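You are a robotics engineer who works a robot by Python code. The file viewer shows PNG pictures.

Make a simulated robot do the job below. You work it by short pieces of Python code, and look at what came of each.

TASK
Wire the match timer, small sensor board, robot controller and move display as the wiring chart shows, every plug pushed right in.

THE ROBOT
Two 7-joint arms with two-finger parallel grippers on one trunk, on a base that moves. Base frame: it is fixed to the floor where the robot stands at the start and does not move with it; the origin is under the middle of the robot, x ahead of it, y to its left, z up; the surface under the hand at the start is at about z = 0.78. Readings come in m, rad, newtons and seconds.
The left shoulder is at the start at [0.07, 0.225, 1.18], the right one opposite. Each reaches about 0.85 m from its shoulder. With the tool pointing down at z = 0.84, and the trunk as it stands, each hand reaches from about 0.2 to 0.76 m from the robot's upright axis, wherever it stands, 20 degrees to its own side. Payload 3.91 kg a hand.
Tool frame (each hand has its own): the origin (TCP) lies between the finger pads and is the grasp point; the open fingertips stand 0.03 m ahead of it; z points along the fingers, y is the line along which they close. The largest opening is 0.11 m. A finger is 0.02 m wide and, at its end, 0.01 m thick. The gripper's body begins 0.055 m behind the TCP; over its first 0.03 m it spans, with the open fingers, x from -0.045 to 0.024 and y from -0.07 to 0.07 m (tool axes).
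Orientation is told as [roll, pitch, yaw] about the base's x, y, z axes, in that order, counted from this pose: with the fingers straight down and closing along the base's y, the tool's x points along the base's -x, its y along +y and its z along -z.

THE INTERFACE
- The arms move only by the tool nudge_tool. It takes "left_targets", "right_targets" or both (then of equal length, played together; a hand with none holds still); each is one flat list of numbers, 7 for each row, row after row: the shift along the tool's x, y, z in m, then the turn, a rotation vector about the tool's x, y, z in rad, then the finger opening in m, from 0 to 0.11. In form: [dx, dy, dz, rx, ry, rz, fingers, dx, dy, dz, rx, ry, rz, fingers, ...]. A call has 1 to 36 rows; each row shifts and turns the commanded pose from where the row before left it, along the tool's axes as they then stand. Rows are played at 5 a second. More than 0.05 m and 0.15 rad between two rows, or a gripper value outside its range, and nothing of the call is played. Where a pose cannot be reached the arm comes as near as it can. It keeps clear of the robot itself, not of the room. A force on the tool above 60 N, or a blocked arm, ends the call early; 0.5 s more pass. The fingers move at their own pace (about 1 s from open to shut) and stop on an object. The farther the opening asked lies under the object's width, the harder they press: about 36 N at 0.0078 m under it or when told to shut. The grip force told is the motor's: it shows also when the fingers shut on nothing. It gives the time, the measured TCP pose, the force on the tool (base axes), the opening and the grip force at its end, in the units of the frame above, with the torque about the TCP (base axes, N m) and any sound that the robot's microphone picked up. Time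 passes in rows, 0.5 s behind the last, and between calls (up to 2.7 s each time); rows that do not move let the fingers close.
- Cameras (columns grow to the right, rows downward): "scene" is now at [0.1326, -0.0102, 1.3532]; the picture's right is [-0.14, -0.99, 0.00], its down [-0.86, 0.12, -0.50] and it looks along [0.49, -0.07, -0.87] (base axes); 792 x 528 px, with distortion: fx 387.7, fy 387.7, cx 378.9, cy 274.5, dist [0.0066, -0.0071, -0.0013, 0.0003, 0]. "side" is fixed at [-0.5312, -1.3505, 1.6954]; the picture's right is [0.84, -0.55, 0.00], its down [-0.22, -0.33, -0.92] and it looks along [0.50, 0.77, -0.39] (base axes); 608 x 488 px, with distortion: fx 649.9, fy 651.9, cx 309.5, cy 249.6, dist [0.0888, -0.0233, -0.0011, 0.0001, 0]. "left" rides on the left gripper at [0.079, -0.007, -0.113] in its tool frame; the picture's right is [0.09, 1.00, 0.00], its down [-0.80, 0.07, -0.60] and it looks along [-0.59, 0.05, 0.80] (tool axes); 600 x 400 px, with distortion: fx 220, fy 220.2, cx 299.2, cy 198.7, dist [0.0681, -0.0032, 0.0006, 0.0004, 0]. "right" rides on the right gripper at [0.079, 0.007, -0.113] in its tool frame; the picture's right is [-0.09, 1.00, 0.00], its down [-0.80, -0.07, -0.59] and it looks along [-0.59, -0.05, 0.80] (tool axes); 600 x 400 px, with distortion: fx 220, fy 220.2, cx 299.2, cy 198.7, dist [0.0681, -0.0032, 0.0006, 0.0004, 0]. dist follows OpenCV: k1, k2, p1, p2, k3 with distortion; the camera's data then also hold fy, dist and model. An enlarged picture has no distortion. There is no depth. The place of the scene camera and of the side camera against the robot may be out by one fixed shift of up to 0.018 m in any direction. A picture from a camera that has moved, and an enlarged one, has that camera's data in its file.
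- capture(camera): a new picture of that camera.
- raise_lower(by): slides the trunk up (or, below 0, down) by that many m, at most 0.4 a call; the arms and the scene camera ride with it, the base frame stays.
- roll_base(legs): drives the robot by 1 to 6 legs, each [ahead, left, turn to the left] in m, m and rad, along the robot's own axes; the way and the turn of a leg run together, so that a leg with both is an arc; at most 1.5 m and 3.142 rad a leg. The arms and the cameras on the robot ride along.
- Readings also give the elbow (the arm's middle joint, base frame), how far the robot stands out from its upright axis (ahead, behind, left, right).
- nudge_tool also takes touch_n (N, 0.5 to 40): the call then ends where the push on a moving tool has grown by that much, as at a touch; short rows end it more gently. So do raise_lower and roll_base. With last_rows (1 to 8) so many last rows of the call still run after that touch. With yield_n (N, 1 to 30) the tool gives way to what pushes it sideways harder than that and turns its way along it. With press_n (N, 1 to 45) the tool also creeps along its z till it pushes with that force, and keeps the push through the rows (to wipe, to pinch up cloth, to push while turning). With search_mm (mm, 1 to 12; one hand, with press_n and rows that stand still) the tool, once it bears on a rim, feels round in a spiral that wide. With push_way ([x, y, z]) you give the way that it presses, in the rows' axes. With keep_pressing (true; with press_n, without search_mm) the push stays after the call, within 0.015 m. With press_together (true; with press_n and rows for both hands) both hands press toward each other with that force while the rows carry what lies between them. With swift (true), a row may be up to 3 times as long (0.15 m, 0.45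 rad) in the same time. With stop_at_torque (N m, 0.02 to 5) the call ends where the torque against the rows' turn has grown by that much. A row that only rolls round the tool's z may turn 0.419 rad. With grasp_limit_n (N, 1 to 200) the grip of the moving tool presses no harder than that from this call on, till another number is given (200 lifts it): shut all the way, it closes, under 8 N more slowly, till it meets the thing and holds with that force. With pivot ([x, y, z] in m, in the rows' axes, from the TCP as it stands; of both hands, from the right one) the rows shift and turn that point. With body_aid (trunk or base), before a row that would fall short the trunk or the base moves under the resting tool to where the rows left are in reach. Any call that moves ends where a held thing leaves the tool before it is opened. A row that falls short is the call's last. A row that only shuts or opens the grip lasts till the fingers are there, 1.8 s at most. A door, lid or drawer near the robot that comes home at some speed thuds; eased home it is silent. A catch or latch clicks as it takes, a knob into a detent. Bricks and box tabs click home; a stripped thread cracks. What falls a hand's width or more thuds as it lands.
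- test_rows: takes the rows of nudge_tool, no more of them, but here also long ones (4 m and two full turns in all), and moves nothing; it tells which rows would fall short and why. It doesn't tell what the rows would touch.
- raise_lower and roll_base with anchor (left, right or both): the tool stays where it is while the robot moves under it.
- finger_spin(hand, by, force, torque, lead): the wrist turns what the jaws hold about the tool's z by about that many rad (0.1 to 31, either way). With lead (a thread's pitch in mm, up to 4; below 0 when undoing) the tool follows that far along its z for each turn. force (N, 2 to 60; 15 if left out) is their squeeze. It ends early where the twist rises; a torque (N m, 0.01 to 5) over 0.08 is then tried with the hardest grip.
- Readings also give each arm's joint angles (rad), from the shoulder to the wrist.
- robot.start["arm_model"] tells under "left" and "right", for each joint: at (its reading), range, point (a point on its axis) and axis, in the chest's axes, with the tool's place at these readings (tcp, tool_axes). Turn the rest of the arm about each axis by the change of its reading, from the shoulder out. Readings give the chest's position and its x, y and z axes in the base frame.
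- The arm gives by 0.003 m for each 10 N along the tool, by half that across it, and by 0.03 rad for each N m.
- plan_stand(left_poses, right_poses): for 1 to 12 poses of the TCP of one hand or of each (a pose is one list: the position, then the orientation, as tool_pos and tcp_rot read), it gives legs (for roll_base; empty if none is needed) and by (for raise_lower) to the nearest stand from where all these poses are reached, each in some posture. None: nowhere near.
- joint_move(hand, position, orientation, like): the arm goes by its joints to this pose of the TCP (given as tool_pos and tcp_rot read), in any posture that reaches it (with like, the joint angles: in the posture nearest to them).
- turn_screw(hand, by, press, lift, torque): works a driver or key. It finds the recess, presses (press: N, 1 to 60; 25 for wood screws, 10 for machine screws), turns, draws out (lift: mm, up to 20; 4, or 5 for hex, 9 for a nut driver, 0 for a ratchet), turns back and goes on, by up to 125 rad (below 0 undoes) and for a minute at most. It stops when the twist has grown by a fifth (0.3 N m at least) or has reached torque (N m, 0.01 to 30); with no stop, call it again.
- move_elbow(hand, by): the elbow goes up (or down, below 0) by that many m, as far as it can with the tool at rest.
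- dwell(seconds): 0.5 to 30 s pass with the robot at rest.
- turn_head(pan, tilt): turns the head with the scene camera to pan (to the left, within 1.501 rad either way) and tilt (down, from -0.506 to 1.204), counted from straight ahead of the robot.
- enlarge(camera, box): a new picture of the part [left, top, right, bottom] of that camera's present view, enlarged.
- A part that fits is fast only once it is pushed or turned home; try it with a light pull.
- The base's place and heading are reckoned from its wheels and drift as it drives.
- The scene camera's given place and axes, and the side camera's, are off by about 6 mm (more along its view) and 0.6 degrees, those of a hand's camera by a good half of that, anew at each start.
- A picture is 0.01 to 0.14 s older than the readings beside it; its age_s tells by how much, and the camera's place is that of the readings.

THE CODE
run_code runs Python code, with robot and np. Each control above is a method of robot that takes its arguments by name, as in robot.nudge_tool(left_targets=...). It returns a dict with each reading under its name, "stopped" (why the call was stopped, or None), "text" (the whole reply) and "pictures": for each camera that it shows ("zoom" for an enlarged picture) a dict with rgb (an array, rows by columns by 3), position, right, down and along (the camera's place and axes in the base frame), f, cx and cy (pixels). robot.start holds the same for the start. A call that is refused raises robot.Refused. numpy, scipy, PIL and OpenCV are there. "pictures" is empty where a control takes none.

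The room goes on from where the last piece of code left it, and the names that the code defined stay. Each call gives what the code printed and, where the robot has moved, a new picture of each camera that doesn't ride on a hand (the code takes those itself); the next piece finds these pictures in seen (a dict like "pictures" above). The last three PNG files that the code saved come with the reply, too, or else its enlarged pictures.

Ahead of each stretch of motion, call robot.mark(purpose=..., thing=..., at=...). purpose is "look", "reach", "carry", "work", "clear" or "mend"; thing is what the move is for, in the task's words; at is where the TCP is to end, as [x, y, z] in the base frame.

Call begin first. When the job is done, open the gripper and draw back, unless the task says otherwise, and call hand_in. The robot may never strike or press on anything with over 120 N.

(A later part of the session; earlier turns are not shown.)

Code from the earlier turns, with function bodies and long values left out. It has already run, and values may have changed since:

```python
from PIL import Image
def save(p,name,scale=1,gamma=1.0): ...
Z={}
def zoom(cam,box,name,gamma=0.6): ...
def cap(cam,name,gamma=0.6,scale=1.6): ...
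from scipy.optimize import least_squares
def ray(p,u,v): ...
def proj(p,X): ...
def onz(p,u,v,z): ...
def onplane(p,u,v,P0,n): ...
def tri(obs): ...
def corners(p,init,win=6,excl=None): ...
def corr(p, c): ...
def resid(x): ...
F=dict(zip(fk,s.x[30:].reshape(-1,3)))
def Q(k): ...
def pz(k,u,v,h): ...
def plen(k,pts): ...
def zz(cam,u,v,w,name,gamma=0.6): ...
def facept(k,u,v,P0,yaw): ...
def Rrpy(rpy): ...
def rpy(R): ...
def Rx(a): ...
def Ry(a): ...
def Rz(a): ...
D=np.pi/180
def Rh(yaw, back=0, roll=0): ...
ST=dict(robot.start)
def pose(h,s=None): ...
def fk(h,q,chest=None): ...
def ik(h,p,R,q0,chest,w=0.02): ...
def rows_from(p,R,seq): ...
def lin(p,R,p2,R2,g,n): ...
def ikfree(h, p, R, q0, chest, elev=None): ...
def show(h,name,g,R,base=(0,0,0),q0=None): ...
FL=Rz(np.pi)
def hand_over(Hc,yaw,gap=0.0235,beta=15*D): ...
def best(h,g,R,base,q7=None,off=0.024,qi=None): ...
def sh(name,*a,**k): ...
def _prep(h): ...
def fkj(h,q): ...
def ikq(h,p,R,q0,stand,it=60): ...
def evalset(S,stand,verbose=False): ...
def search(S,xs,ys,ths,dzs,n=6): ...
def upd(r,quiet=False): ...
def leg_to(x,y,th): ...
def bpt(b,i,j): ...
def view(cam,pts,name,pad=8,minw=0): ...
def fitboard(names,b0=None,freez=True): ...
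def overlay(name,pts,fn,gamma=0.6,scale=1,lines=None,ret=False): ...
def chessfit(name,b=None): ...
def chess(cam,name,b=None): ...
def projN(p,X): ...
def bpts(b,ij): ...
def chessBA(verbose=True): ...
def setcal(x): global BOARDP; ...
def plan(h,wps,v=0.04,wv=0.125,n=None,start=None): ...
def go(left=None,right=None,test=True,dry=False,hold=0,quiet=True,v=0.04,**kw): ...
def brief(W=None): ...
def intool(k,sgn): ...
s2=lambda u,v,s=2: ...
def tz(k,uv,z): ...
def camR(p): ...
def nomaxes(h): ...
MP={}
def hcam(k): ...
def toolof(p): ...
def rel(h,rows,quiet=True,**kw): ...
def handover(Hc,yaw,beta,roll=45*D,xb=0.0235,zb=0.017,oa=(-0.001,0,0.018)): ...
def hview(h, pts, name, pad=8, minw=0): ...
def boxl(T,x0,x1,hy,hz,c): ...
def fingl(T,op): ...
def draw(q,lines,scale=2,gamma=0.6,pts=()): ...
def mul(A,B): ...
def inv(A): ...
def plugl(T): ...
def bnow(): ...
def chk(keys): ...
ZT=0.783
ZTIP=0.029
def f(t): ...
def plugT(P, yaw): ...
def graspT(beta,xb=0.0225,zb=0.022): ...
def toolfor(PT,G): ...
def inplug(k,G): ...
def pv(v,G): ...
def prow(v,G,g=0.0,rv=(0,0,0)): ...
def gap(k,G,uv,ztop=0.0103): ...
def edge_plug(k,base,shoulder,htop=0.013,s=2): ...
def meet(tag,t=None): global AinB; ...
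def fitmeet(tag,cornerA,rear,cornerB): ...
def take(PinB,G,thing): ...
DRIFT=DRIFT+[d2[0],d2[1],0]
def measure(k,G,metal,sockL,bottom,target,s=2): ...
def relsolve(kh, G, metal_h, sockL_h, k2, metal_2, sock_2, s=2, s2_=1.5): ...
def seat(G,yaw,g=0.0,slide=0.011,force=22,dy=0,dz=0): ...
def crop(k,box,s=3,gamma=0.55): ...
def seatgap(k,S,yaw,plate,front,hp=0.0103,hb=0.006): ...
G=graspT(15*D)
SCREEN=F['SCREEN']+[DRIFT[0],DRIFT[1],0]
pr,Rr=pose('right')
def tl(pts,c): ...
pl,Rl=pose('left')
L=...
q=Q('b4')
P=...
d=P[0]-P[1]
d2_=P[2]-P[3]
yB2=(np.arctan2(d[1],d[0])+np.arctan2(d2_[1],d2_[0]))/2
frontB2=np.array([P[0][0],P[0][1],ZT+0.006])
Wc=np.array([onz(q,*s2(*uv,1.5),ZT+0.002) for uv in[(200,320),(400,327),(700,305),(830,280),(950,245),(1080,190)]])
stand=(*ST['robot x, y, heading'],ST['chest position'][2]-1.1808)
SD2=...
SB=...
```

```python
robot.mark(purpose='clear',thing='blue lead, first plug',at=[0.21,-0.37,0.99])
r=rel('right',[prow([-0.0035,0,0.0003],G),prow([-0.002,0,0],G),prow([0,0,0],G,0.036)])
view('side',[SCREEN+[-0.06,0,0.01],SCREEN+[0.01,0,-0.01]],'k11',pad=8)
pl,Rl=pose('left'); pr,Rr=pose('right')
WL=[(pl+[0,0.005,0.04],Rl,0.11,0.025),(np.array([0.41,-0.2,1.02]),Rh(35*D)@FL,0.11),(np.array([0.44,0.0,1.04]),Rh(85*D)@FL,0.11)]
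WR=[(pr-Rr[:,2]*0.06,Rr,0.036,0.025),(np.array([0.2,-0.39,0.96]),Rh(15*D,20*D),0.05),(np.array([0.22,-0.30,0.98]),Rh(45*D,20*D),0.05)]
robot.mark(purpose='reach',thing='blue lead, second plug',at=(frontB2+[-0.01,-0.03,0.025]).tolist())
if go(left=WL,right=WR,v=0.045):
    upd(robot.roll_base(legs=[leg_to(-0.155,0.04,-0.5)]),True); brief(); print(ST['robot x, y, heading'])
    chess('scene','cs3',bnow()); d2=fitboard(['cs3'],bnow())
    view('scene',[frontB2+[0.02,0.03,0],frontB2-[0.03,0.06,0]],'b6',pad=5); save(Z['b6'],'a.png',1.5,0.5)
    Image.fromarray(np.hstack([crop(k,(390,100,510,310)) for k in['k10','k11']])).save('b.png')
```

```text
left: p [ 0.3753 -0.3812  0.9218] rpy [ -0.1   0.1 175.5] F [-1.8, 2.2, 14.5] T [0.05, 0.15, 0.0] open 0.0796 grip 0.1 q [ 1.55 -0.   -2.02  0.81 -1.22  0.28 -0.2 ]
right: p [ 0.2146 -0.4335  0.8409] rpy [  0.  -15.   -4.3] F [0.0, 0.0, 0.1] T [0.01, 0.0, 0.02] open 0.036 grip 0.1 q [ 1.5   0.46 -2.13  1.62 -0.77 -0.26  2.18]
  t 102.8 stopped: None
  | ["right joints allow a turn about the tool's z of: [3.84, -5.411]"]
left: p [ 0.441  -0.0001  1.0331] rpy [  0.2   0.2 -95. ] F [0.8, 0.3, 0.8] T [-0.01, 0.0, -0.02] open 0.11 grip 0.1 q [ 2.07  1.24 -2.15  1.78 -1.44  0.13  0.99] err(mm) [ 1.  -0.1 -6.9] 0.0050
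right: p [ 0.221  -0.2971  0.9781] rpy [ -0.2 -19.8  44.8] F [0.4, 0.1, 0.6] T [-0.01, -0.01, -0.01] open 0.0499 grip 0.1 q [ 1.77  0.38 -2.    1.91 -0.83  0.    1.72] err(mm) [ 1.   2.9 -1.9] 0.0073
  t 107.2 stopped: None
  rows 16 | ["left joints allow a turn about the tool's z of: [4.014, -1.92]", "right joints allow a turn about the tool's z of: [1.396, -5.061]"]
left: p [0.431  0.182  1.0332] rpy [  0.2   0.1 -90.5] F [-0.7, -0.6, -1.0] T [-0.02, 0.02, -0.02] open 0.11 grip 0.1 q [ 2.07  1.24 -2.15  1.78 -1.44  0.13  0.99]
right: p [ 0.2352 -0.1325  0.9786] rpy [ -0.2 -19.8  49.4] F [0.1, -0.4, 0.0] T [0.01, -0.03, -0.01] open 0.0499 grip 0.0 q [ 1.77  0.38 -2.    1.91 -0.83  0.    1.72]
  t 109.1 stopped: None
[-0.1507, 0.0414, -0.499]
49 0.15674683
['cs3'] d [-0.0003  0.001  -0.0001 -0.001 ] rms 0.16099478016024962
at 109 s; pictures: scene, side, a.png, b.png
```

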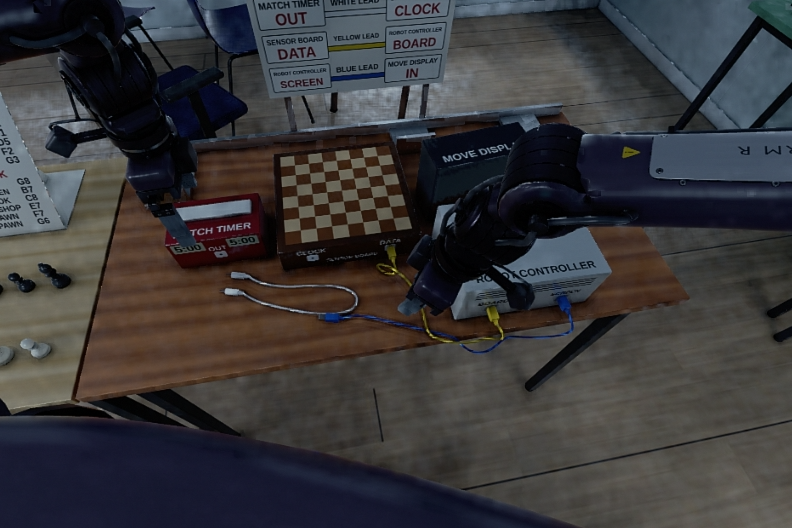

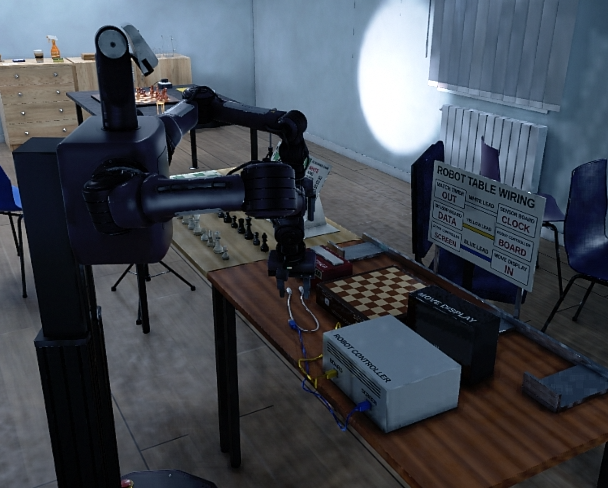

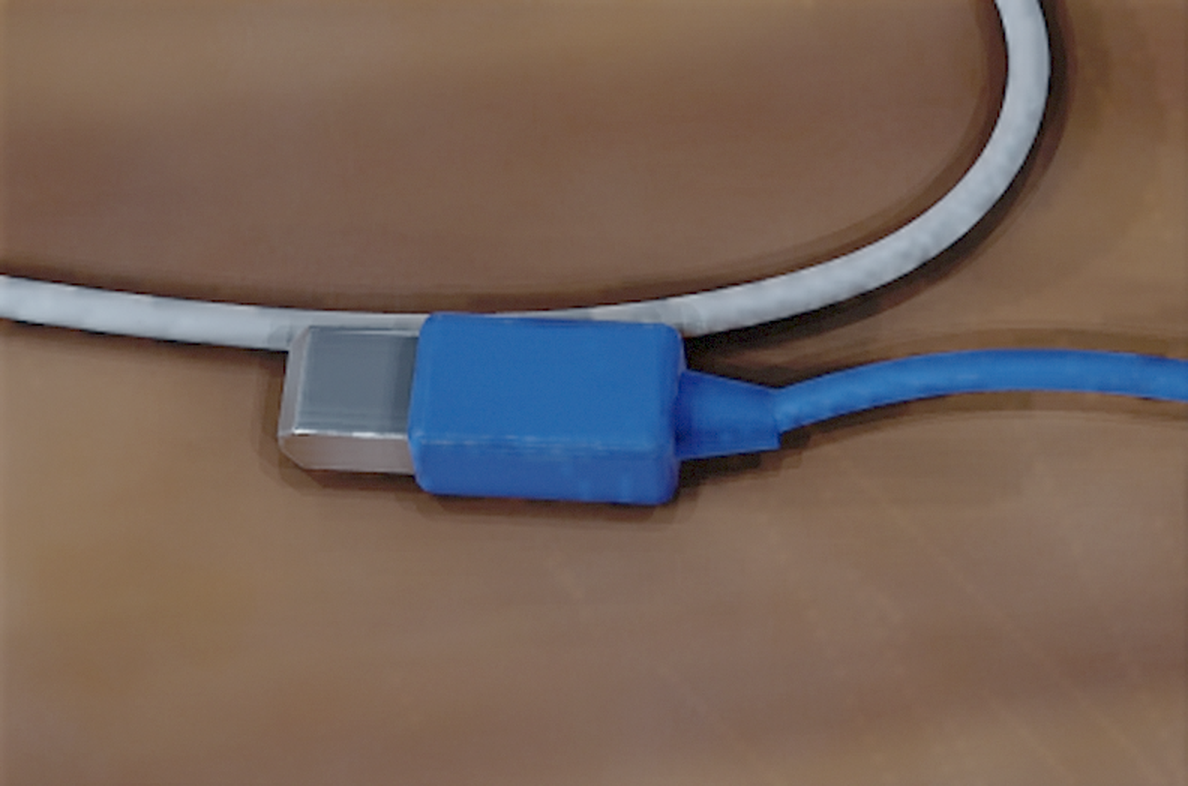

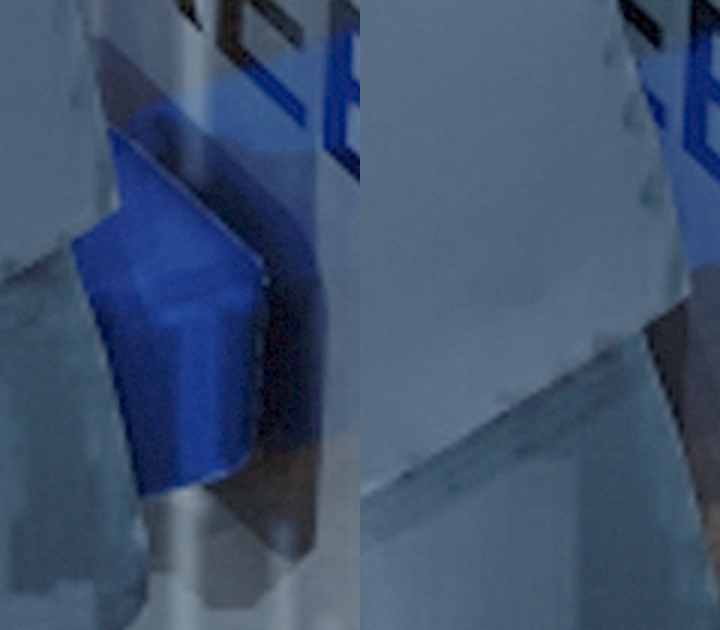

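```python
DRIFT=DRIFT+[d2[0],d2[1],0]
q=Q('b6'); P=[onz(q,*s2(*uv,1.5),ZT+h) for uv,h in[((416,375),.0115),((672,388),.0115),((293,432),.010),((408,436),.010)]]
d=P[0]-P[1]; d2_=P[2]-P[3]; yB2=(np.arctan2(d[1],d[0])+np.arctan2(d2_[1],d2_[0]))/2; frontB2=np.array([P[0][0],P[0][1],ZT+0.006]); print(frontB2,yB2/D)
G=graspT(20*D,0.0205,0.0275)
Tg=toolfor(plugT(frontB2+Rz(yB2)@[0,0.0135,0],yB2),G)
robot.mark(purpose='reach',thing='blue lead, second plug',at=Tg[0].tolist())
if go(right=[(Tg[0]+[-0.012,-0.02,0.09],Rh(68*D,20*D),0.05),(Tg[0]+[0,0,0.04],Tg[1],0.05,0.03)],hold=1):
    hview('right',[[0.03,-.03,0.06],[-0.04,.03,0.06],[0,0,0.03]],'b7',pad=8)
    PT=mul(inv(pose('right')),plugT(frontB2,yB2)); Image.fromarray(draw(hcam('b7'),plugl(PT),2)).save('a.png'); print(PT[0],mul(inv(toolof(Z['b7'])),plugT(frontB2,yB2))[0])
```

```text
[0.3159 0.0129 0.789 ] 73.92301066271655
left: p [0.4308 0.182  1.0336] rpy [  0.2   0.2 -90.6] F [0.2, 0.2, 0.0] T [0.01, -0.01, 0.01] open 0.11 grip 0.0 q [ 2.08  1.24 -2.15  1.78 -1.44  0.13  1.  ]
right: p [ 0.293  -0.0109  0.8535] rpy [  0.1 -20.   74.1] F [-0.3, 0.4, 0.5] T [-0.02, 0.02, -0.03] open 0.0499 grip 0.2 q [ 1.49 -0.16 -2.15  1.27 -0.67  0.18  1.3 ] err(mm) [-1.7  1.2 -1.3] 0.0033
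  t 110.8 stopped: None
  rows 7 | ["right joints allow a turn about the tool's z of: [2.618, -1.571]"]
[-0.0054 -0.0156  0.0706] [-0.0052 -0.015   0.0708]
at 111 s; pictures: scene, side, a.png
```

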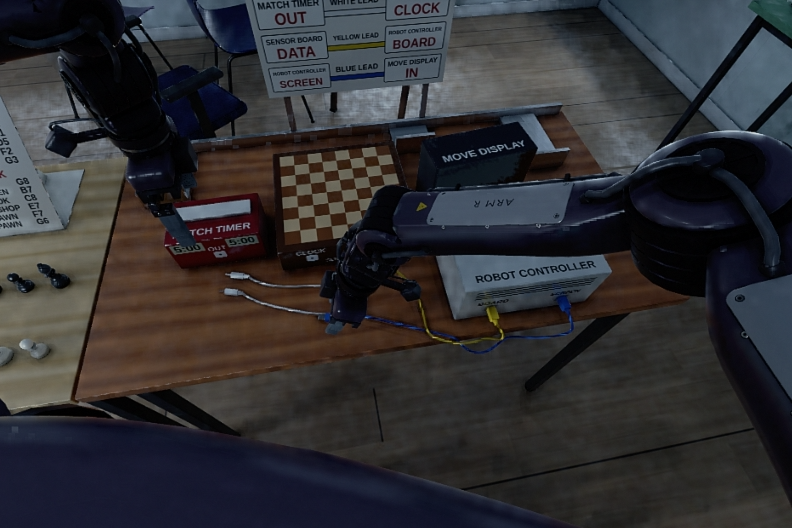

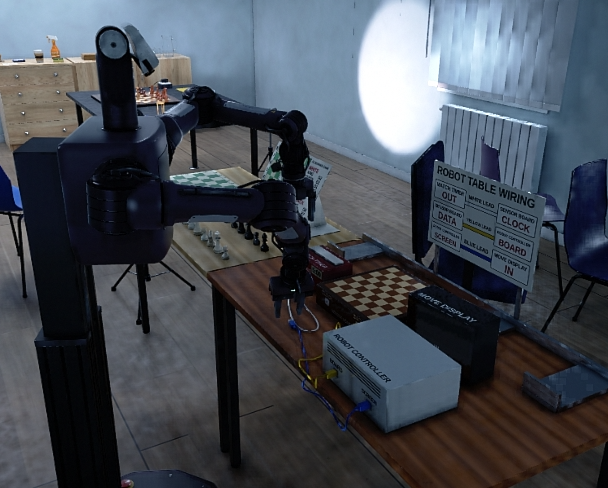

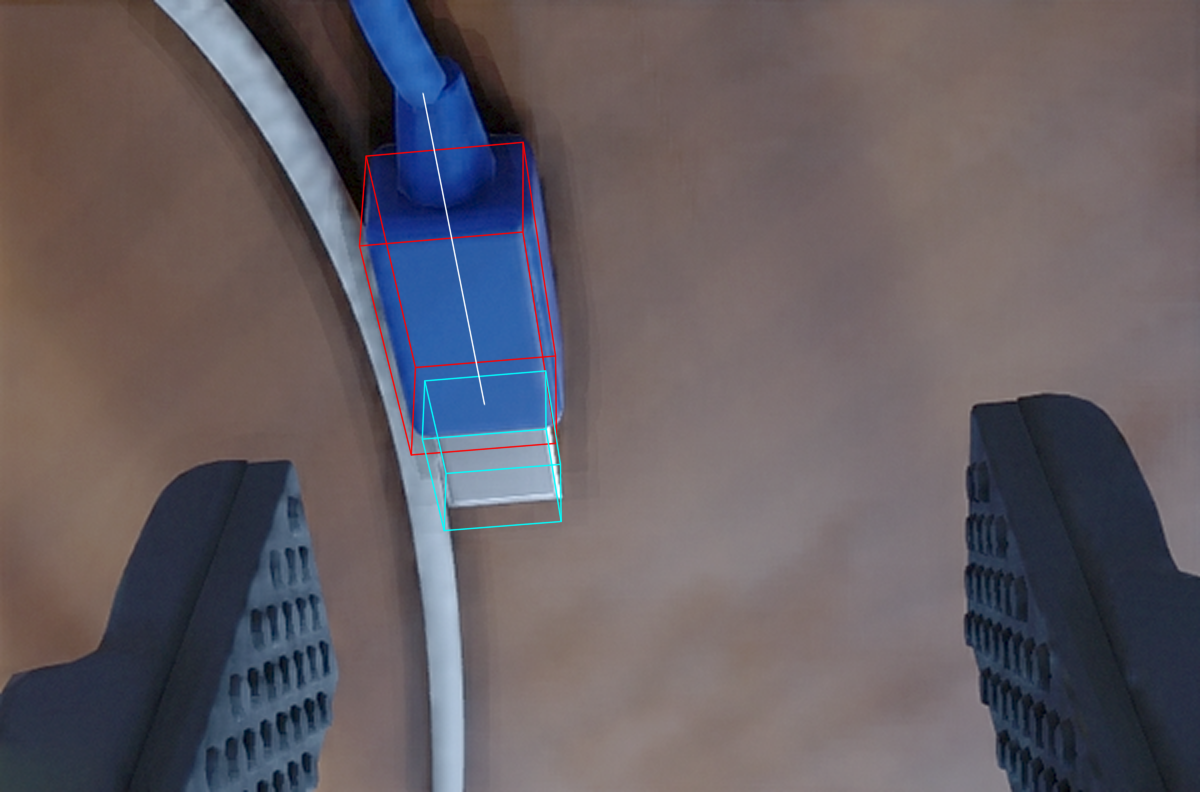

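```python
z0=pose('right')[0][2]
r=rel('right',[prow([-0.0019,-0.0012,-0.017],G,0.05),prow([0,0,-0.012],G,0.05)]+[prow([0,0,-0.002],G,0.05)]*5+[prow([0,0,0.0012],G,0.05)],touch_n=2,last_rows=1)
print('down by',z0-pose('right')[0][2])
hview('right',[[0.03,-.03,0.03],[-0.04,.03,0.03]],'b8',pad=8); save(Z['b8'],'a.png',1.5,0.6)
view('side',[frontB2+[0.03,0.03,0],frontB2-[0.04,0.05,0]],'b9',pad=5); save(Z['b9'],'b.png',1.5,0.5)
```

```text
left: p [0.4308 0.182  1.0336] rpy [  0.2   0.1 -90.6] F [0.1, -0.5, -0.7] T [-0.03, -0.01, -0.01] open 0.11 grip 0.1 q [ 2.08  1.24 -2.15  1.78 -1.44  0.13  1.  ]
right: p [ 0.2953 -0.0133  0.815 ] rpy [  0.1 -20.   74. ] F [0.0, -0.1, -0.5] T [0.0, -0.02, -0.03] open 0.0499 grip 0.0 q [ 1.38 -0.18 -2.16  1.16 -0.66  0.16  1.22]
  t 113.3 stopped: None
  | ["right joints allow a turn about the tool's z of: [2.793, -4.538]"]
down by 0.03850000000000009
at 113 s; pictures: scene, side, a.png, b.png
```

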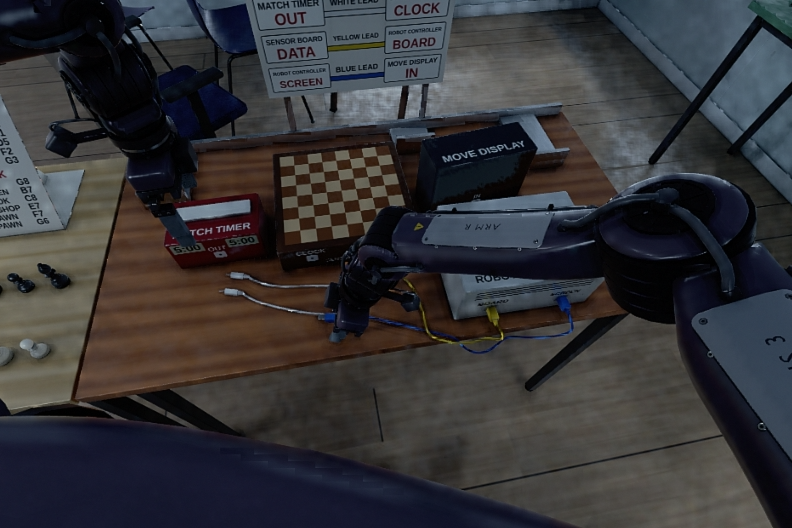

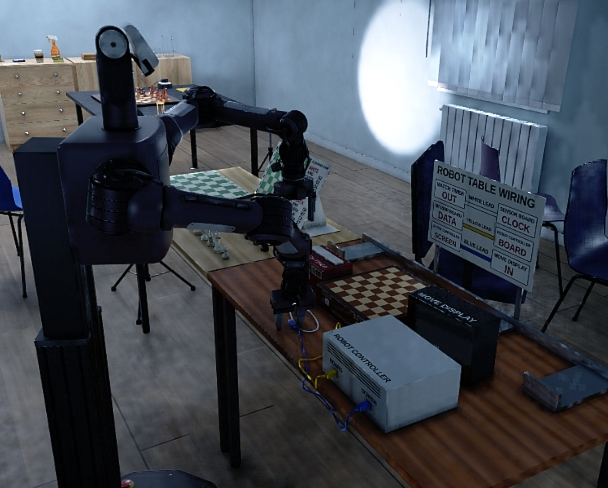

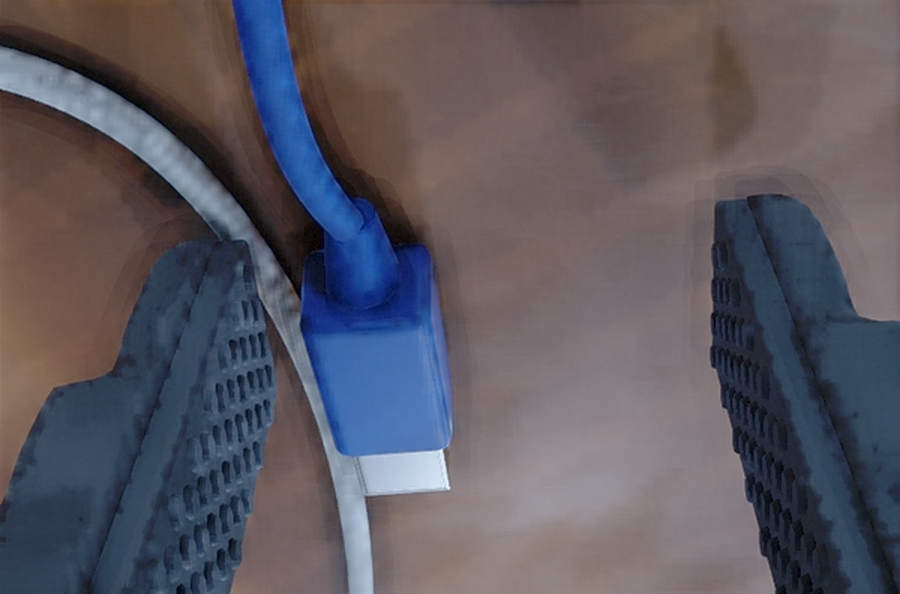

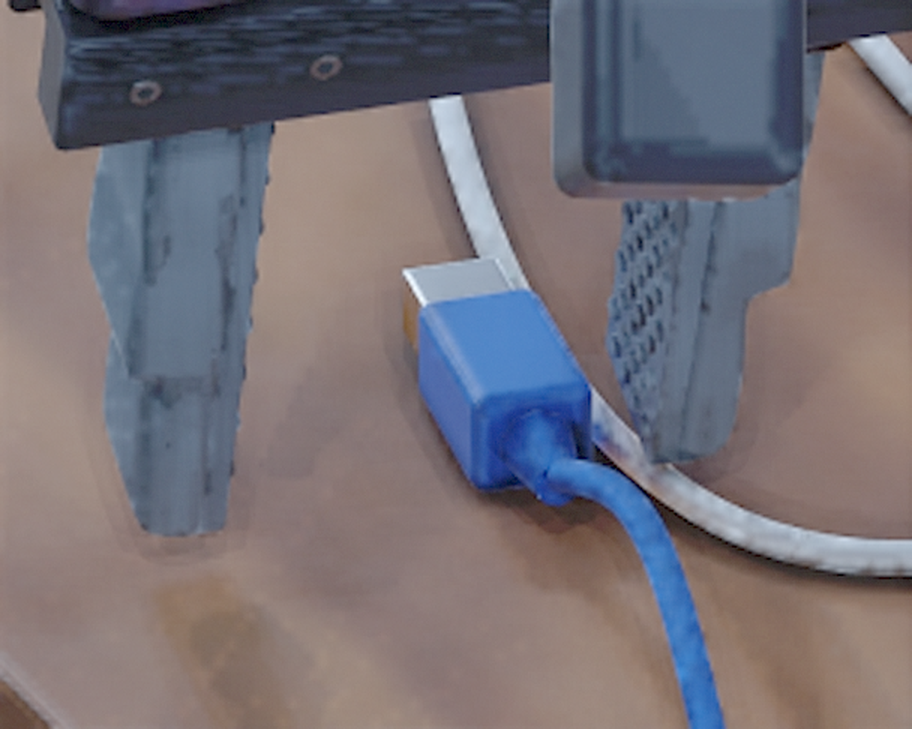

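```python
TB=pose('right'); q=hcam('b8'); q2=Q('b9'); W=lambda X:TB[0]+TB[1]@X
def f(t):
    P=(G[0]+G[1]@t,G[1]); pt=lambda v:P[0]+P[1]@np.array(v); r=[]
    r+=list(proj(q,pt([0.0114,-0.0058,0.004]))-s2(366,496,1.5))+list(proj(q,pt([0.0114,0.0058,0.004]))-s2(450,490,1.5))
    fa=proj(q2,W(np.array([.0095,-.0256,ZTIP])))-s2(652,462,1.5); fb=proj(q2,W(np.array([.0095,.0256,ZTIP])))-s2(226,531,1.5); off=(fa+fb)/2
    r+=list(proj(q2,W(pt([0.0114,0.0058,0.004])))-off-s2(403,269,1.5))+list(proj(q2,W(pt([0.0114,-0.0058,0.004])))-off-s2(495,258,1.5))
    f.o=(fa,fb); return r
s_=least_squares(f,np.zeros(3),x_scale=0.01); print('plug relative to the wanted grasp (plug axes, mm)',1000*s_.x,s_.fun.round(1),f.o)
print('rear fingertip corner over table mm',1000*((inv(G)[0]+inv(G)[1]@[.0095,0,ZTIP])[2]-s_.x[2]+0.006))
```

```text
plug relative to the wanted grasp (plug axes, mm) [  3.2908 -13.4348  -3.0868] [-0.7  0.2  0.5  0.1 -0.7  1.   0.5 -0.7] (array([-8.9736,  5.9145]), array([-7.0275,  1.9279]))
rear fingertip corner over table mm 4.428052962209886
at 113 s; pictures: none, as the robot has not moved
```

```python
r=rel('right',[prow([0.0033,0,0.0005],G,0.05),prow([0,0,0],G,0.04),prow([0,0,0],G,0.033),prow([0,0,0],G,0.026),prow([0,0,0],G,0.019)])
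hview('right',[[0.03,-.03,0.03],[-0.04,.03,0.03]],'b10',pad=8); save(Z['b10'],'a.png',1.5,0.6)
view('side',[frontB2+[0.03,0.03,0],frontB2-[0.04,0.05,0]],'b11',pad=5); save(Z['b11'],'b.png',1.5,0.5)
```

```text
left: p [0.4308 0.182  1.0336] rpy [  0.2   0.1 -90.5] F [0.8, -0.2, -0.1] T [-0.01, 0.04, 0.0] open 0.11 grip 0.0 q [ 2.08  1.24 -2.15  1.78 -1.44  0.13  1.  ]
right: p [ 0.2953 -0.0113  0.8169] rpy [ -0.2 -19.7  74. ] F [-0.2, 0.2, 0.2] T [0.02, 0.0, -0.05] open 0.0186 grip 0.0 q [ 1.38 -0.18 -2.15  1.15 -0.67  0.16  1.22]
  t 115.2 stopped: None
  | ["right joints allow a turn about the tool's z of: [2.793, -4.538]"]
at 115 s; pictures: scene, side, a.png, b.png
```

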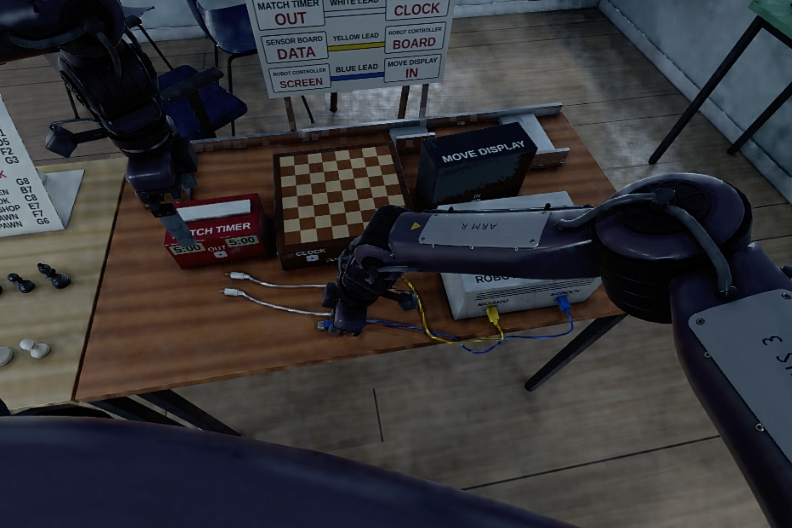

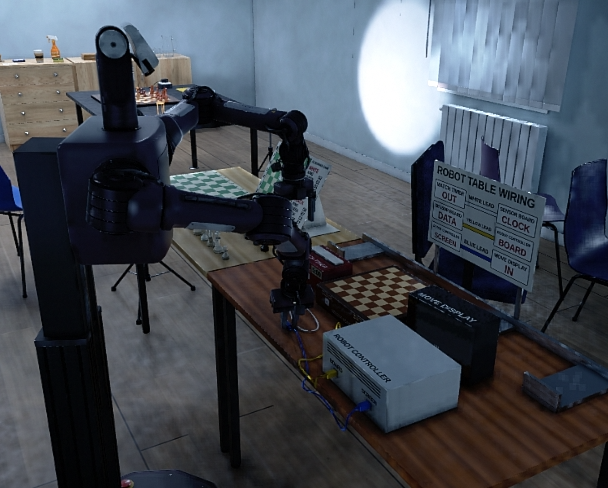

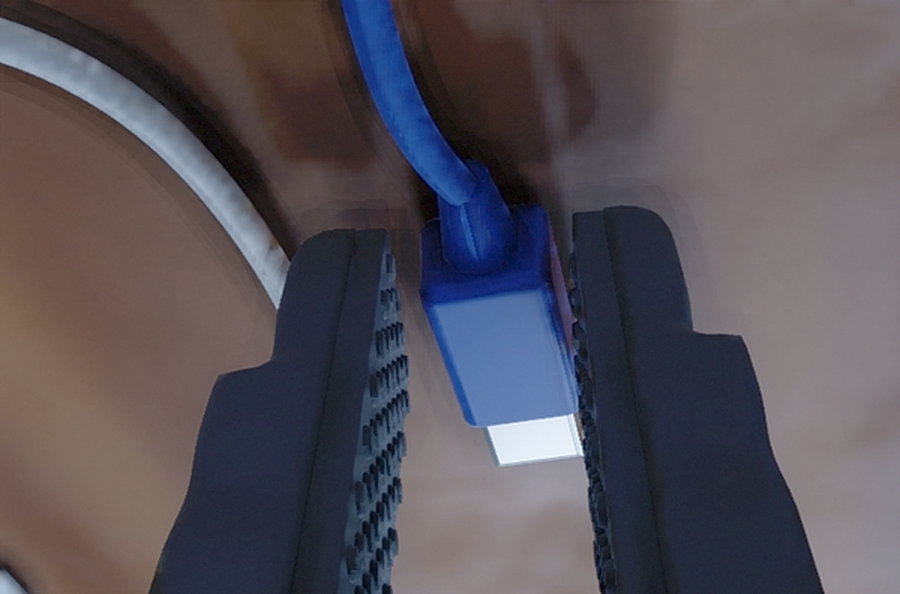

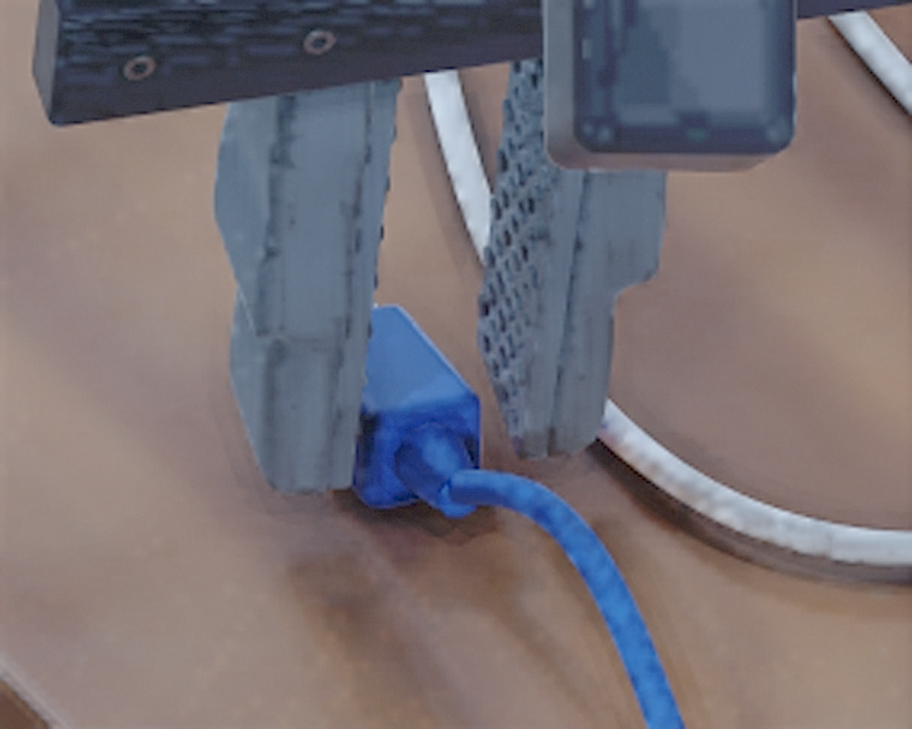

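```python
q=inplug('b10',G); zrel=-0.0031-0.001
print([1000*onplane(q,*s2(*uv,1.5),[0,0,zrel+0.004],[0,0,1]) for uv in[(498,467),(582,457)]])
X=np.mean([onplane(q,*s2(*uv,1.5),[0,0,zrel+0.004],[0,0,1]) for uv in[(498,467),(582,457)]],0); dx=X[0]-0.0114; print(dx)
z0=pose('right')[0][2]
r=rel('right',[prow([dx,0.0008,-0.002],G,0.0186)]+[prow([0,0,-0.0015],G,0.0186)]*4+[prow([0,0,0.001],G,0.0186)],touch_n=2.5,last_rows=1)
print('down by',z0-pose('right')[0][2])
r=rel('right',[prow([0,0,0],G,0.0)])
hview('right',[[0.025,-.02,0.02],[-0.04,.02,0.03]],'b12',pad=8); Image.fromarray(draw(hcam('b12'),plugl(G),2,0.6)).save('a.png')
view('side',[frontB2+[0.03,0.03,0],frontB2-[0.04,0.05,0]],'b13',pad=5); save(Z['b13'],'b.png',1.5,0.5)
```

```text
[array([11.5362, -1.0224, -0.1   ]), array([10.6316, 10.093 , -0.1   ])]
-0.000316126888970876
left: p [0.4307 0.1819 1.0337] rpy [  0.2   0.1 -90.6] F [0.7, -0.4, 0.8] T [0.02, 0.01, 0.02] open 0.11 grip 0.0 q [ 2.08  1.24 -2.15  1.78 -1.44  0.13  1.  ]
right: p [ 0.2945 -0.0109  0.8118] rpy [ -0.2 -19.7  74. ] F [0.2, -0.1, 0.5] T [0.03, -0.01, 0.01] open 0.0186 grip 0.0 q [ 1.37 -0.19 -2.16  1.14 -0.66  0.16  1.21]
  t 117.0 stopped: None
  | ["right joints allow a turn about the tool's z of: [2.793, -4.538]", 'a touch in row 5; it went on from row 6']
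down by 0.005099999999999993
left: p [0.4307 0.182  1.0337] rpy [  0.2   0.1 -90.5] F [0.0, 0.2, -0.6] T [0.01, 0.05, -0.01] open 0.11 grip 0.2 q [ 2.08  1.24 -2.15  1.78 -1.44  0.13  1.  ]
right: p [ 0.2955 -0.0105  0.8134] rpy [ -0.2 -19.7  74. ] F [1.1, 0.3, -0.1] T [-0.01, -0.01, 0.01] open 0.0138 grip 35.9 q [ 1.37 -0.19 -2.16  1.14 -0.66  0.16  1.21]
  t 117.8 stopped: None
  | ["right joints allow a turn about the tool's z of: [2.793, -4.538]"]
at 118 s; pictures: scene, side, a.png, b.png
```

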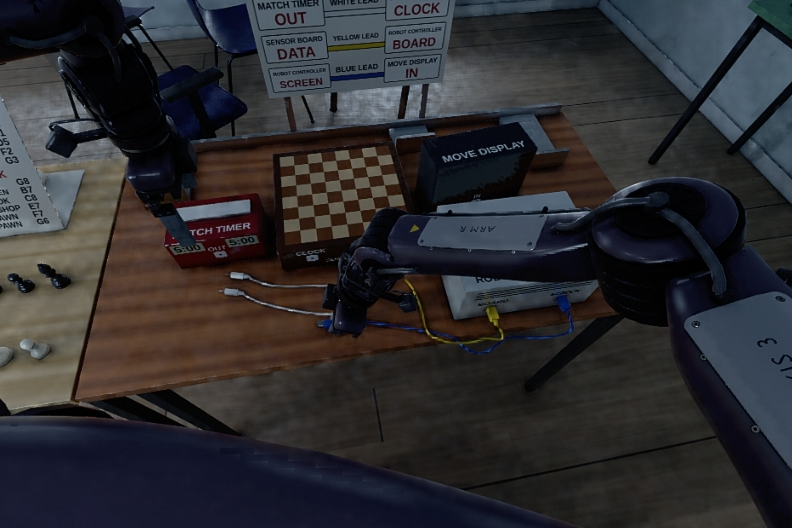

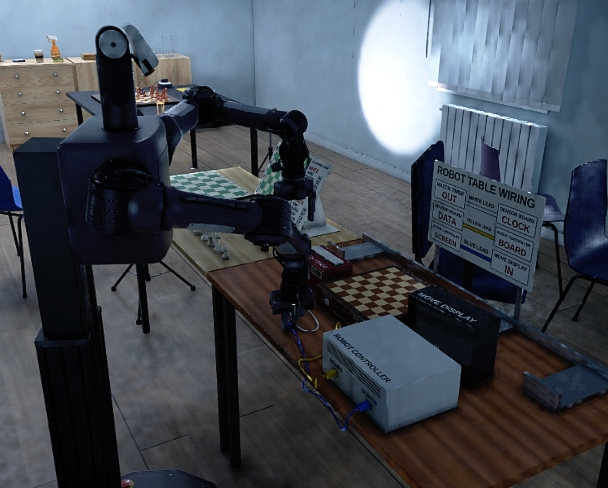

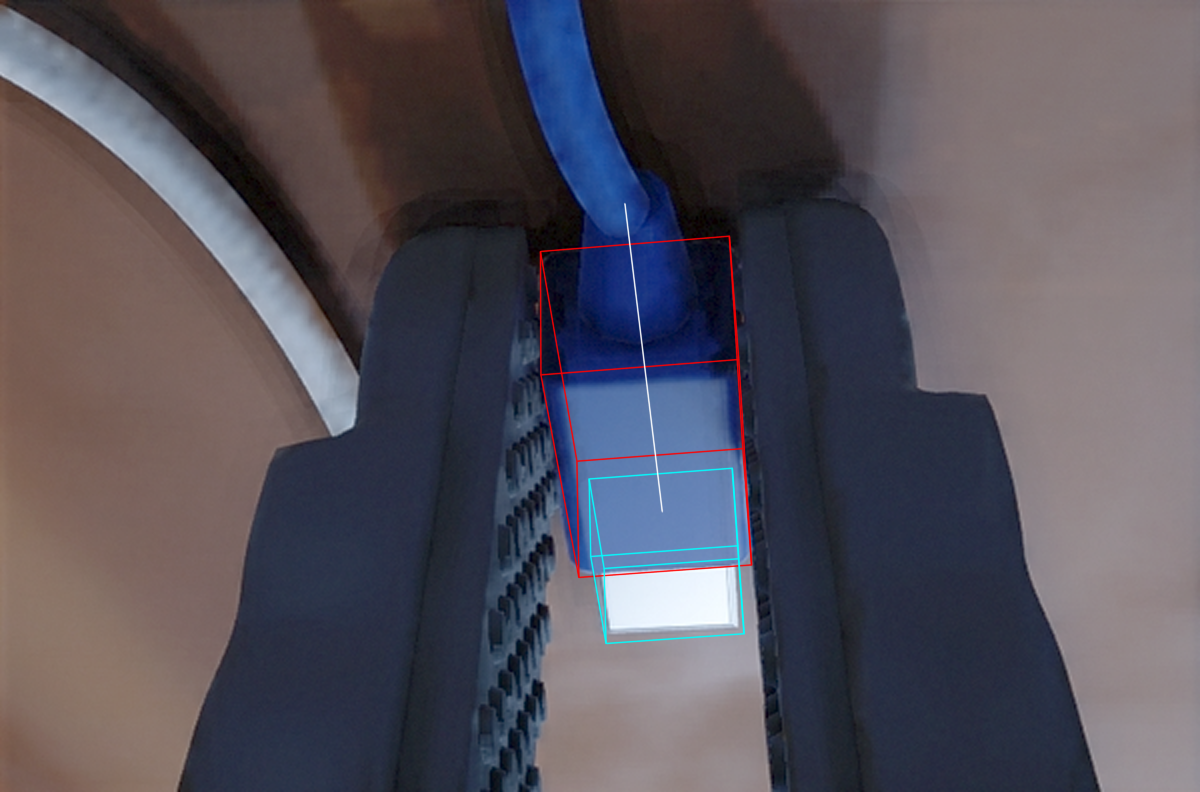

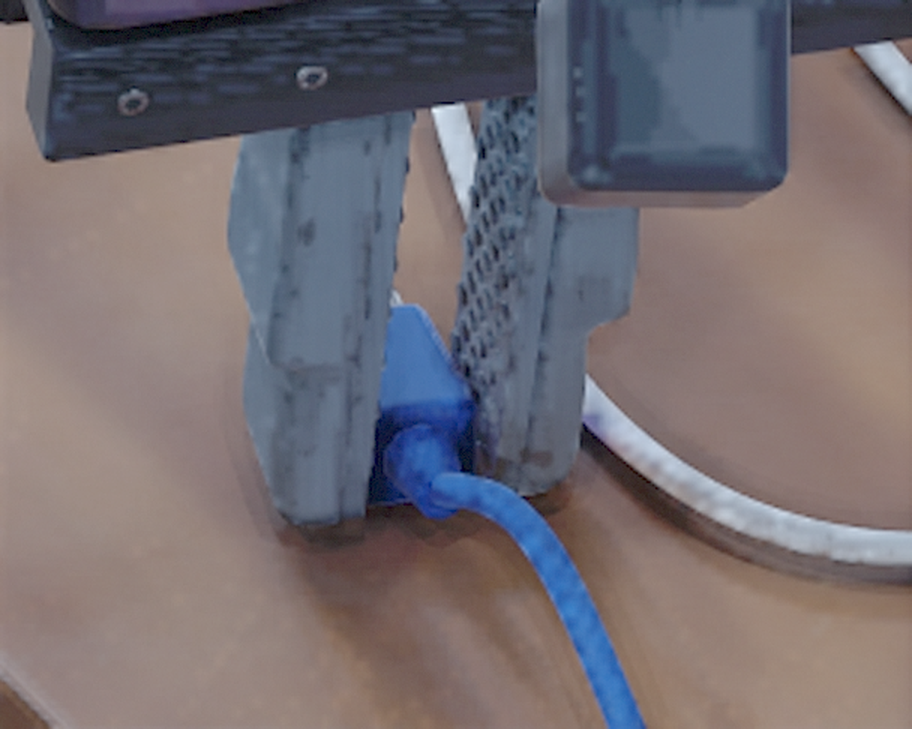

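```python
pr,Rr=pose('right')
robot.mark(purpose='carry',thing='blue lead, second plug to move display IN',at=[0.53,-0.364,0.843])
go(right=[(pr+[-0.015,-0.003,0.018],Rr,0,0.02),(np.array([0.19,-0.035,0.835]),Rh(76*D,20*D),0),(np.array([0.125,-0.07,0.87]),Rh(72*D,20*D),0),(np.array([0.12,-0.12,0.96]),Rh(58*D,20*D),0)],v=0.03)
view('scene',[[0.3,-0.1,0.79],[0.1,-0.1,0.9],[0.12,-0.45,0.7],[0.25,-0.45,0.85]],'k7',pad=8); save(Z['k7'],'b.png',1.4,0.55)
view('side',[[0.3,-0.1,0.79],[0.1,-0.1,0.95],[0.12,-0.45,0.7],[0.25,-0.45,0.85]],'k8',pad=8); save(Z['k8'],'c.png',1.6,0.5)
```

```text
left: p [0.4308 0.1821 1.0335] rpy [  0.2   0.1 -90.5] F [0.0, -0.6, 0.1] T [-0.01, 0.01, -0.03] open 0.11 grip 0.1 q [ 2.08  1.24 -2.15  1.78 -1.44  0.13  0.99]
right: p [ 0.1182 -0.1206  0.9594] rpy [  0.2 -20.3  57.9] F [-0.9, -0.5, 0.0] T [0.01, 0.01, 0.02] open 0.0137 grip 36.0 q [ 1.75  0.55 -2.08  2.26 -0.79 -0.17  1.64] err(mm) [-1.8 -0.6 -0.6] 0.0070
  t 120.7 stopped: None
  rows 12 | ["right joints allow a turn about the tool's z of: [1.396, -4.887]"]
at 121 s; pictures: scene, side, b.png, c.png
```

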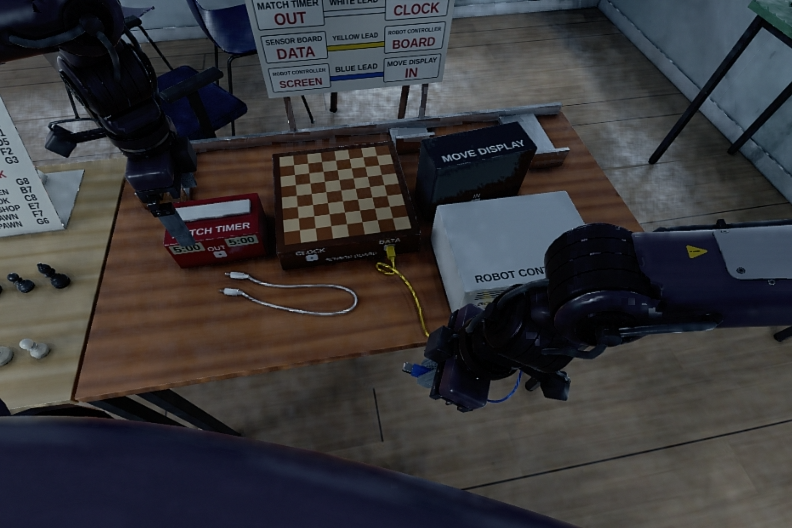

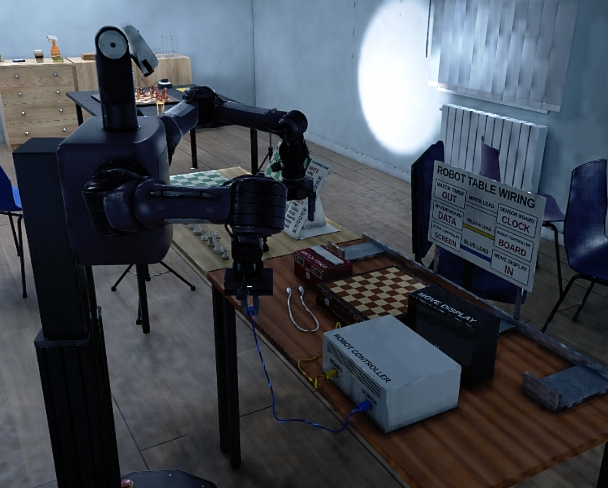

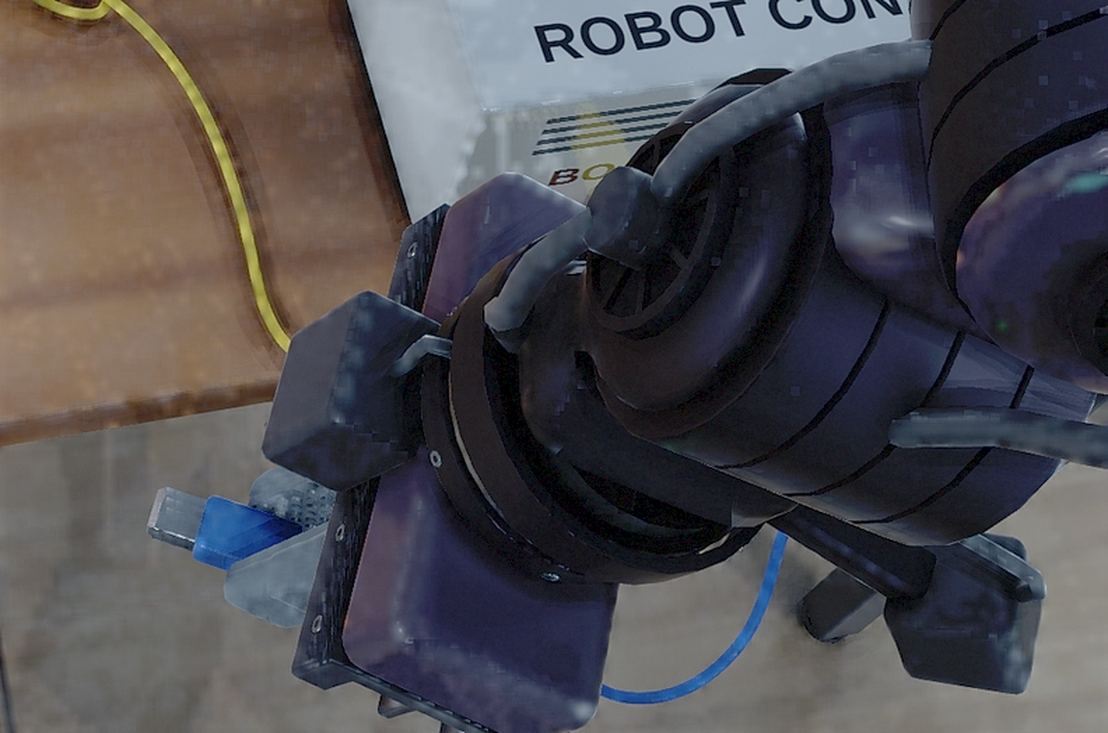

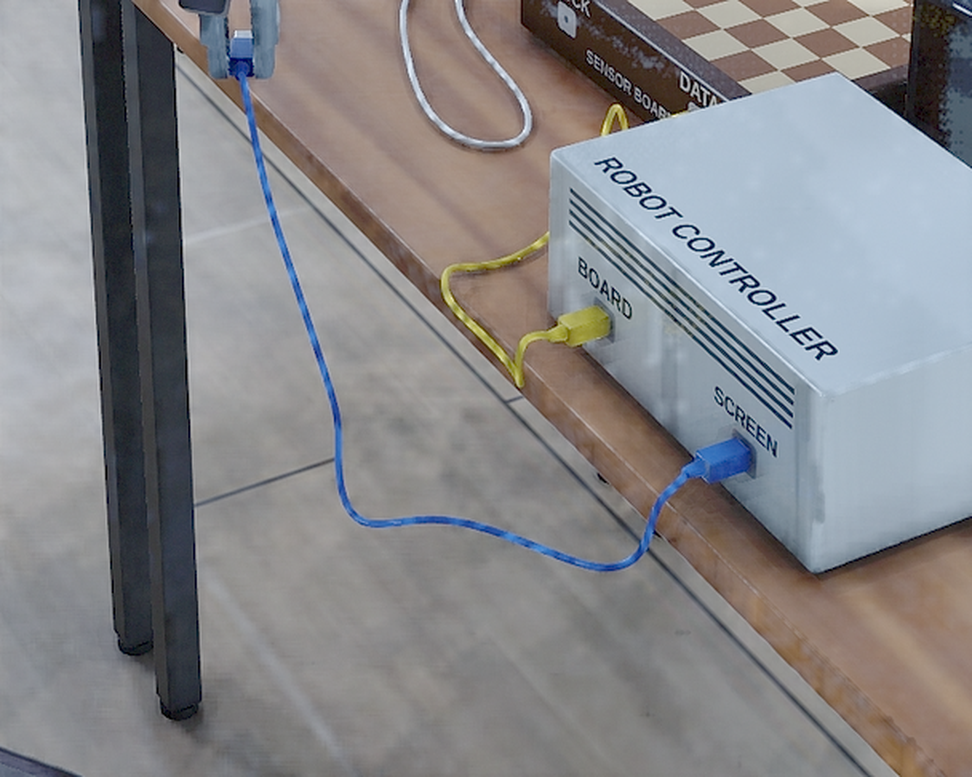

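```python
if go(right=[(np.array([0.13,-0.2,1.0]),Rh(35*D,20*D),0),(np.array([0.16,-0.265,1.02]),Rh(12*D,20*D),0)],v=0.035):
    upd(robot.roll_base(legs=[leg_to(0.0,-0.15,-0.45)]),True); brief(); print(ST['robot x, y, heading'])
    try:
        chess('scene','cs4',bnow()); d2=fitboard(['cs4'],bnow())
    except Exception as ex: print(ex)
    dsp=[F[k]+[DRIFT[0],DRIFT[1],0] for k in['dsp_top_FL','dsp_top_FR','dsp_top_BR','dsp_top_BL']]
    view('scene',dsp+[dsp[0]-[0.06,0,0.16],dsp[1]-[0.06,0,0.16]],'n1',pad=8)
    Image.fromarray(draw(Q('n1'),[(dsp[i],dsp[(i+1)%4],(255,0,0)) for i in range(4)],1.5,0.45)).save('a.png')
```

```text
left: p [0.4306 0.1816 1.0337] rpy [  0.2   0.2 -90.6] F [0.4, 0.1, 0.9] T [0.01, -0.02, 0.0] open 0.11 grip 0.1 q [ 2.08  1.24 -2.15  1.78 -1.44  0.13  0.99]
right: p [ 0.1611 -0.266   1.0188] rpy [  0.1 -19.9  12. ] F [0.3, 0.4, 0.0] T [-0.03, -0.01, -0.02] open 0.0137 grip 35.7 q [ 1.94  0.87 -2.05  2.24 -0.99 -0.14  2.17] err(mm) [ 1.1 -1.  -1.2] 0.0023
  t 122.7 stopped: None
  rows 8 | ["right joints allow a turn about the tool's z of: [0.873, -5.236]"]
left: p [0.5834 0.0078 1.0336] rpy [  0.1   0.2 -88.1] F [0.4, -0.4, 0.5] T [-0.01, 0.02, -0.01] open 0.11 grip 0.1 q [ 2.08  1.24 -2.15  1.78 -1.44  0.13  0.99]
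right: p [ 0.3342 -0.4515  1.0197] rpy [  0.  -19.7  14.6] F [-0.3, -0.3, 0.5] T [-0.01, -0.03, -0.02] open 0.0137 grip 35.9 q [ 1.94  0.87 -2.05  2.24 -0.99 -0.14  2.17]
  t 125.3 stopped: None
[0.0057, -0.1561, -0.453]
49 0.16525859
['cs4'] d [ 0.0019 -0.0038 -0.     -0.0046] rms 0.16631315302816296
at 125 s; pictures: scene, side, a.png
```

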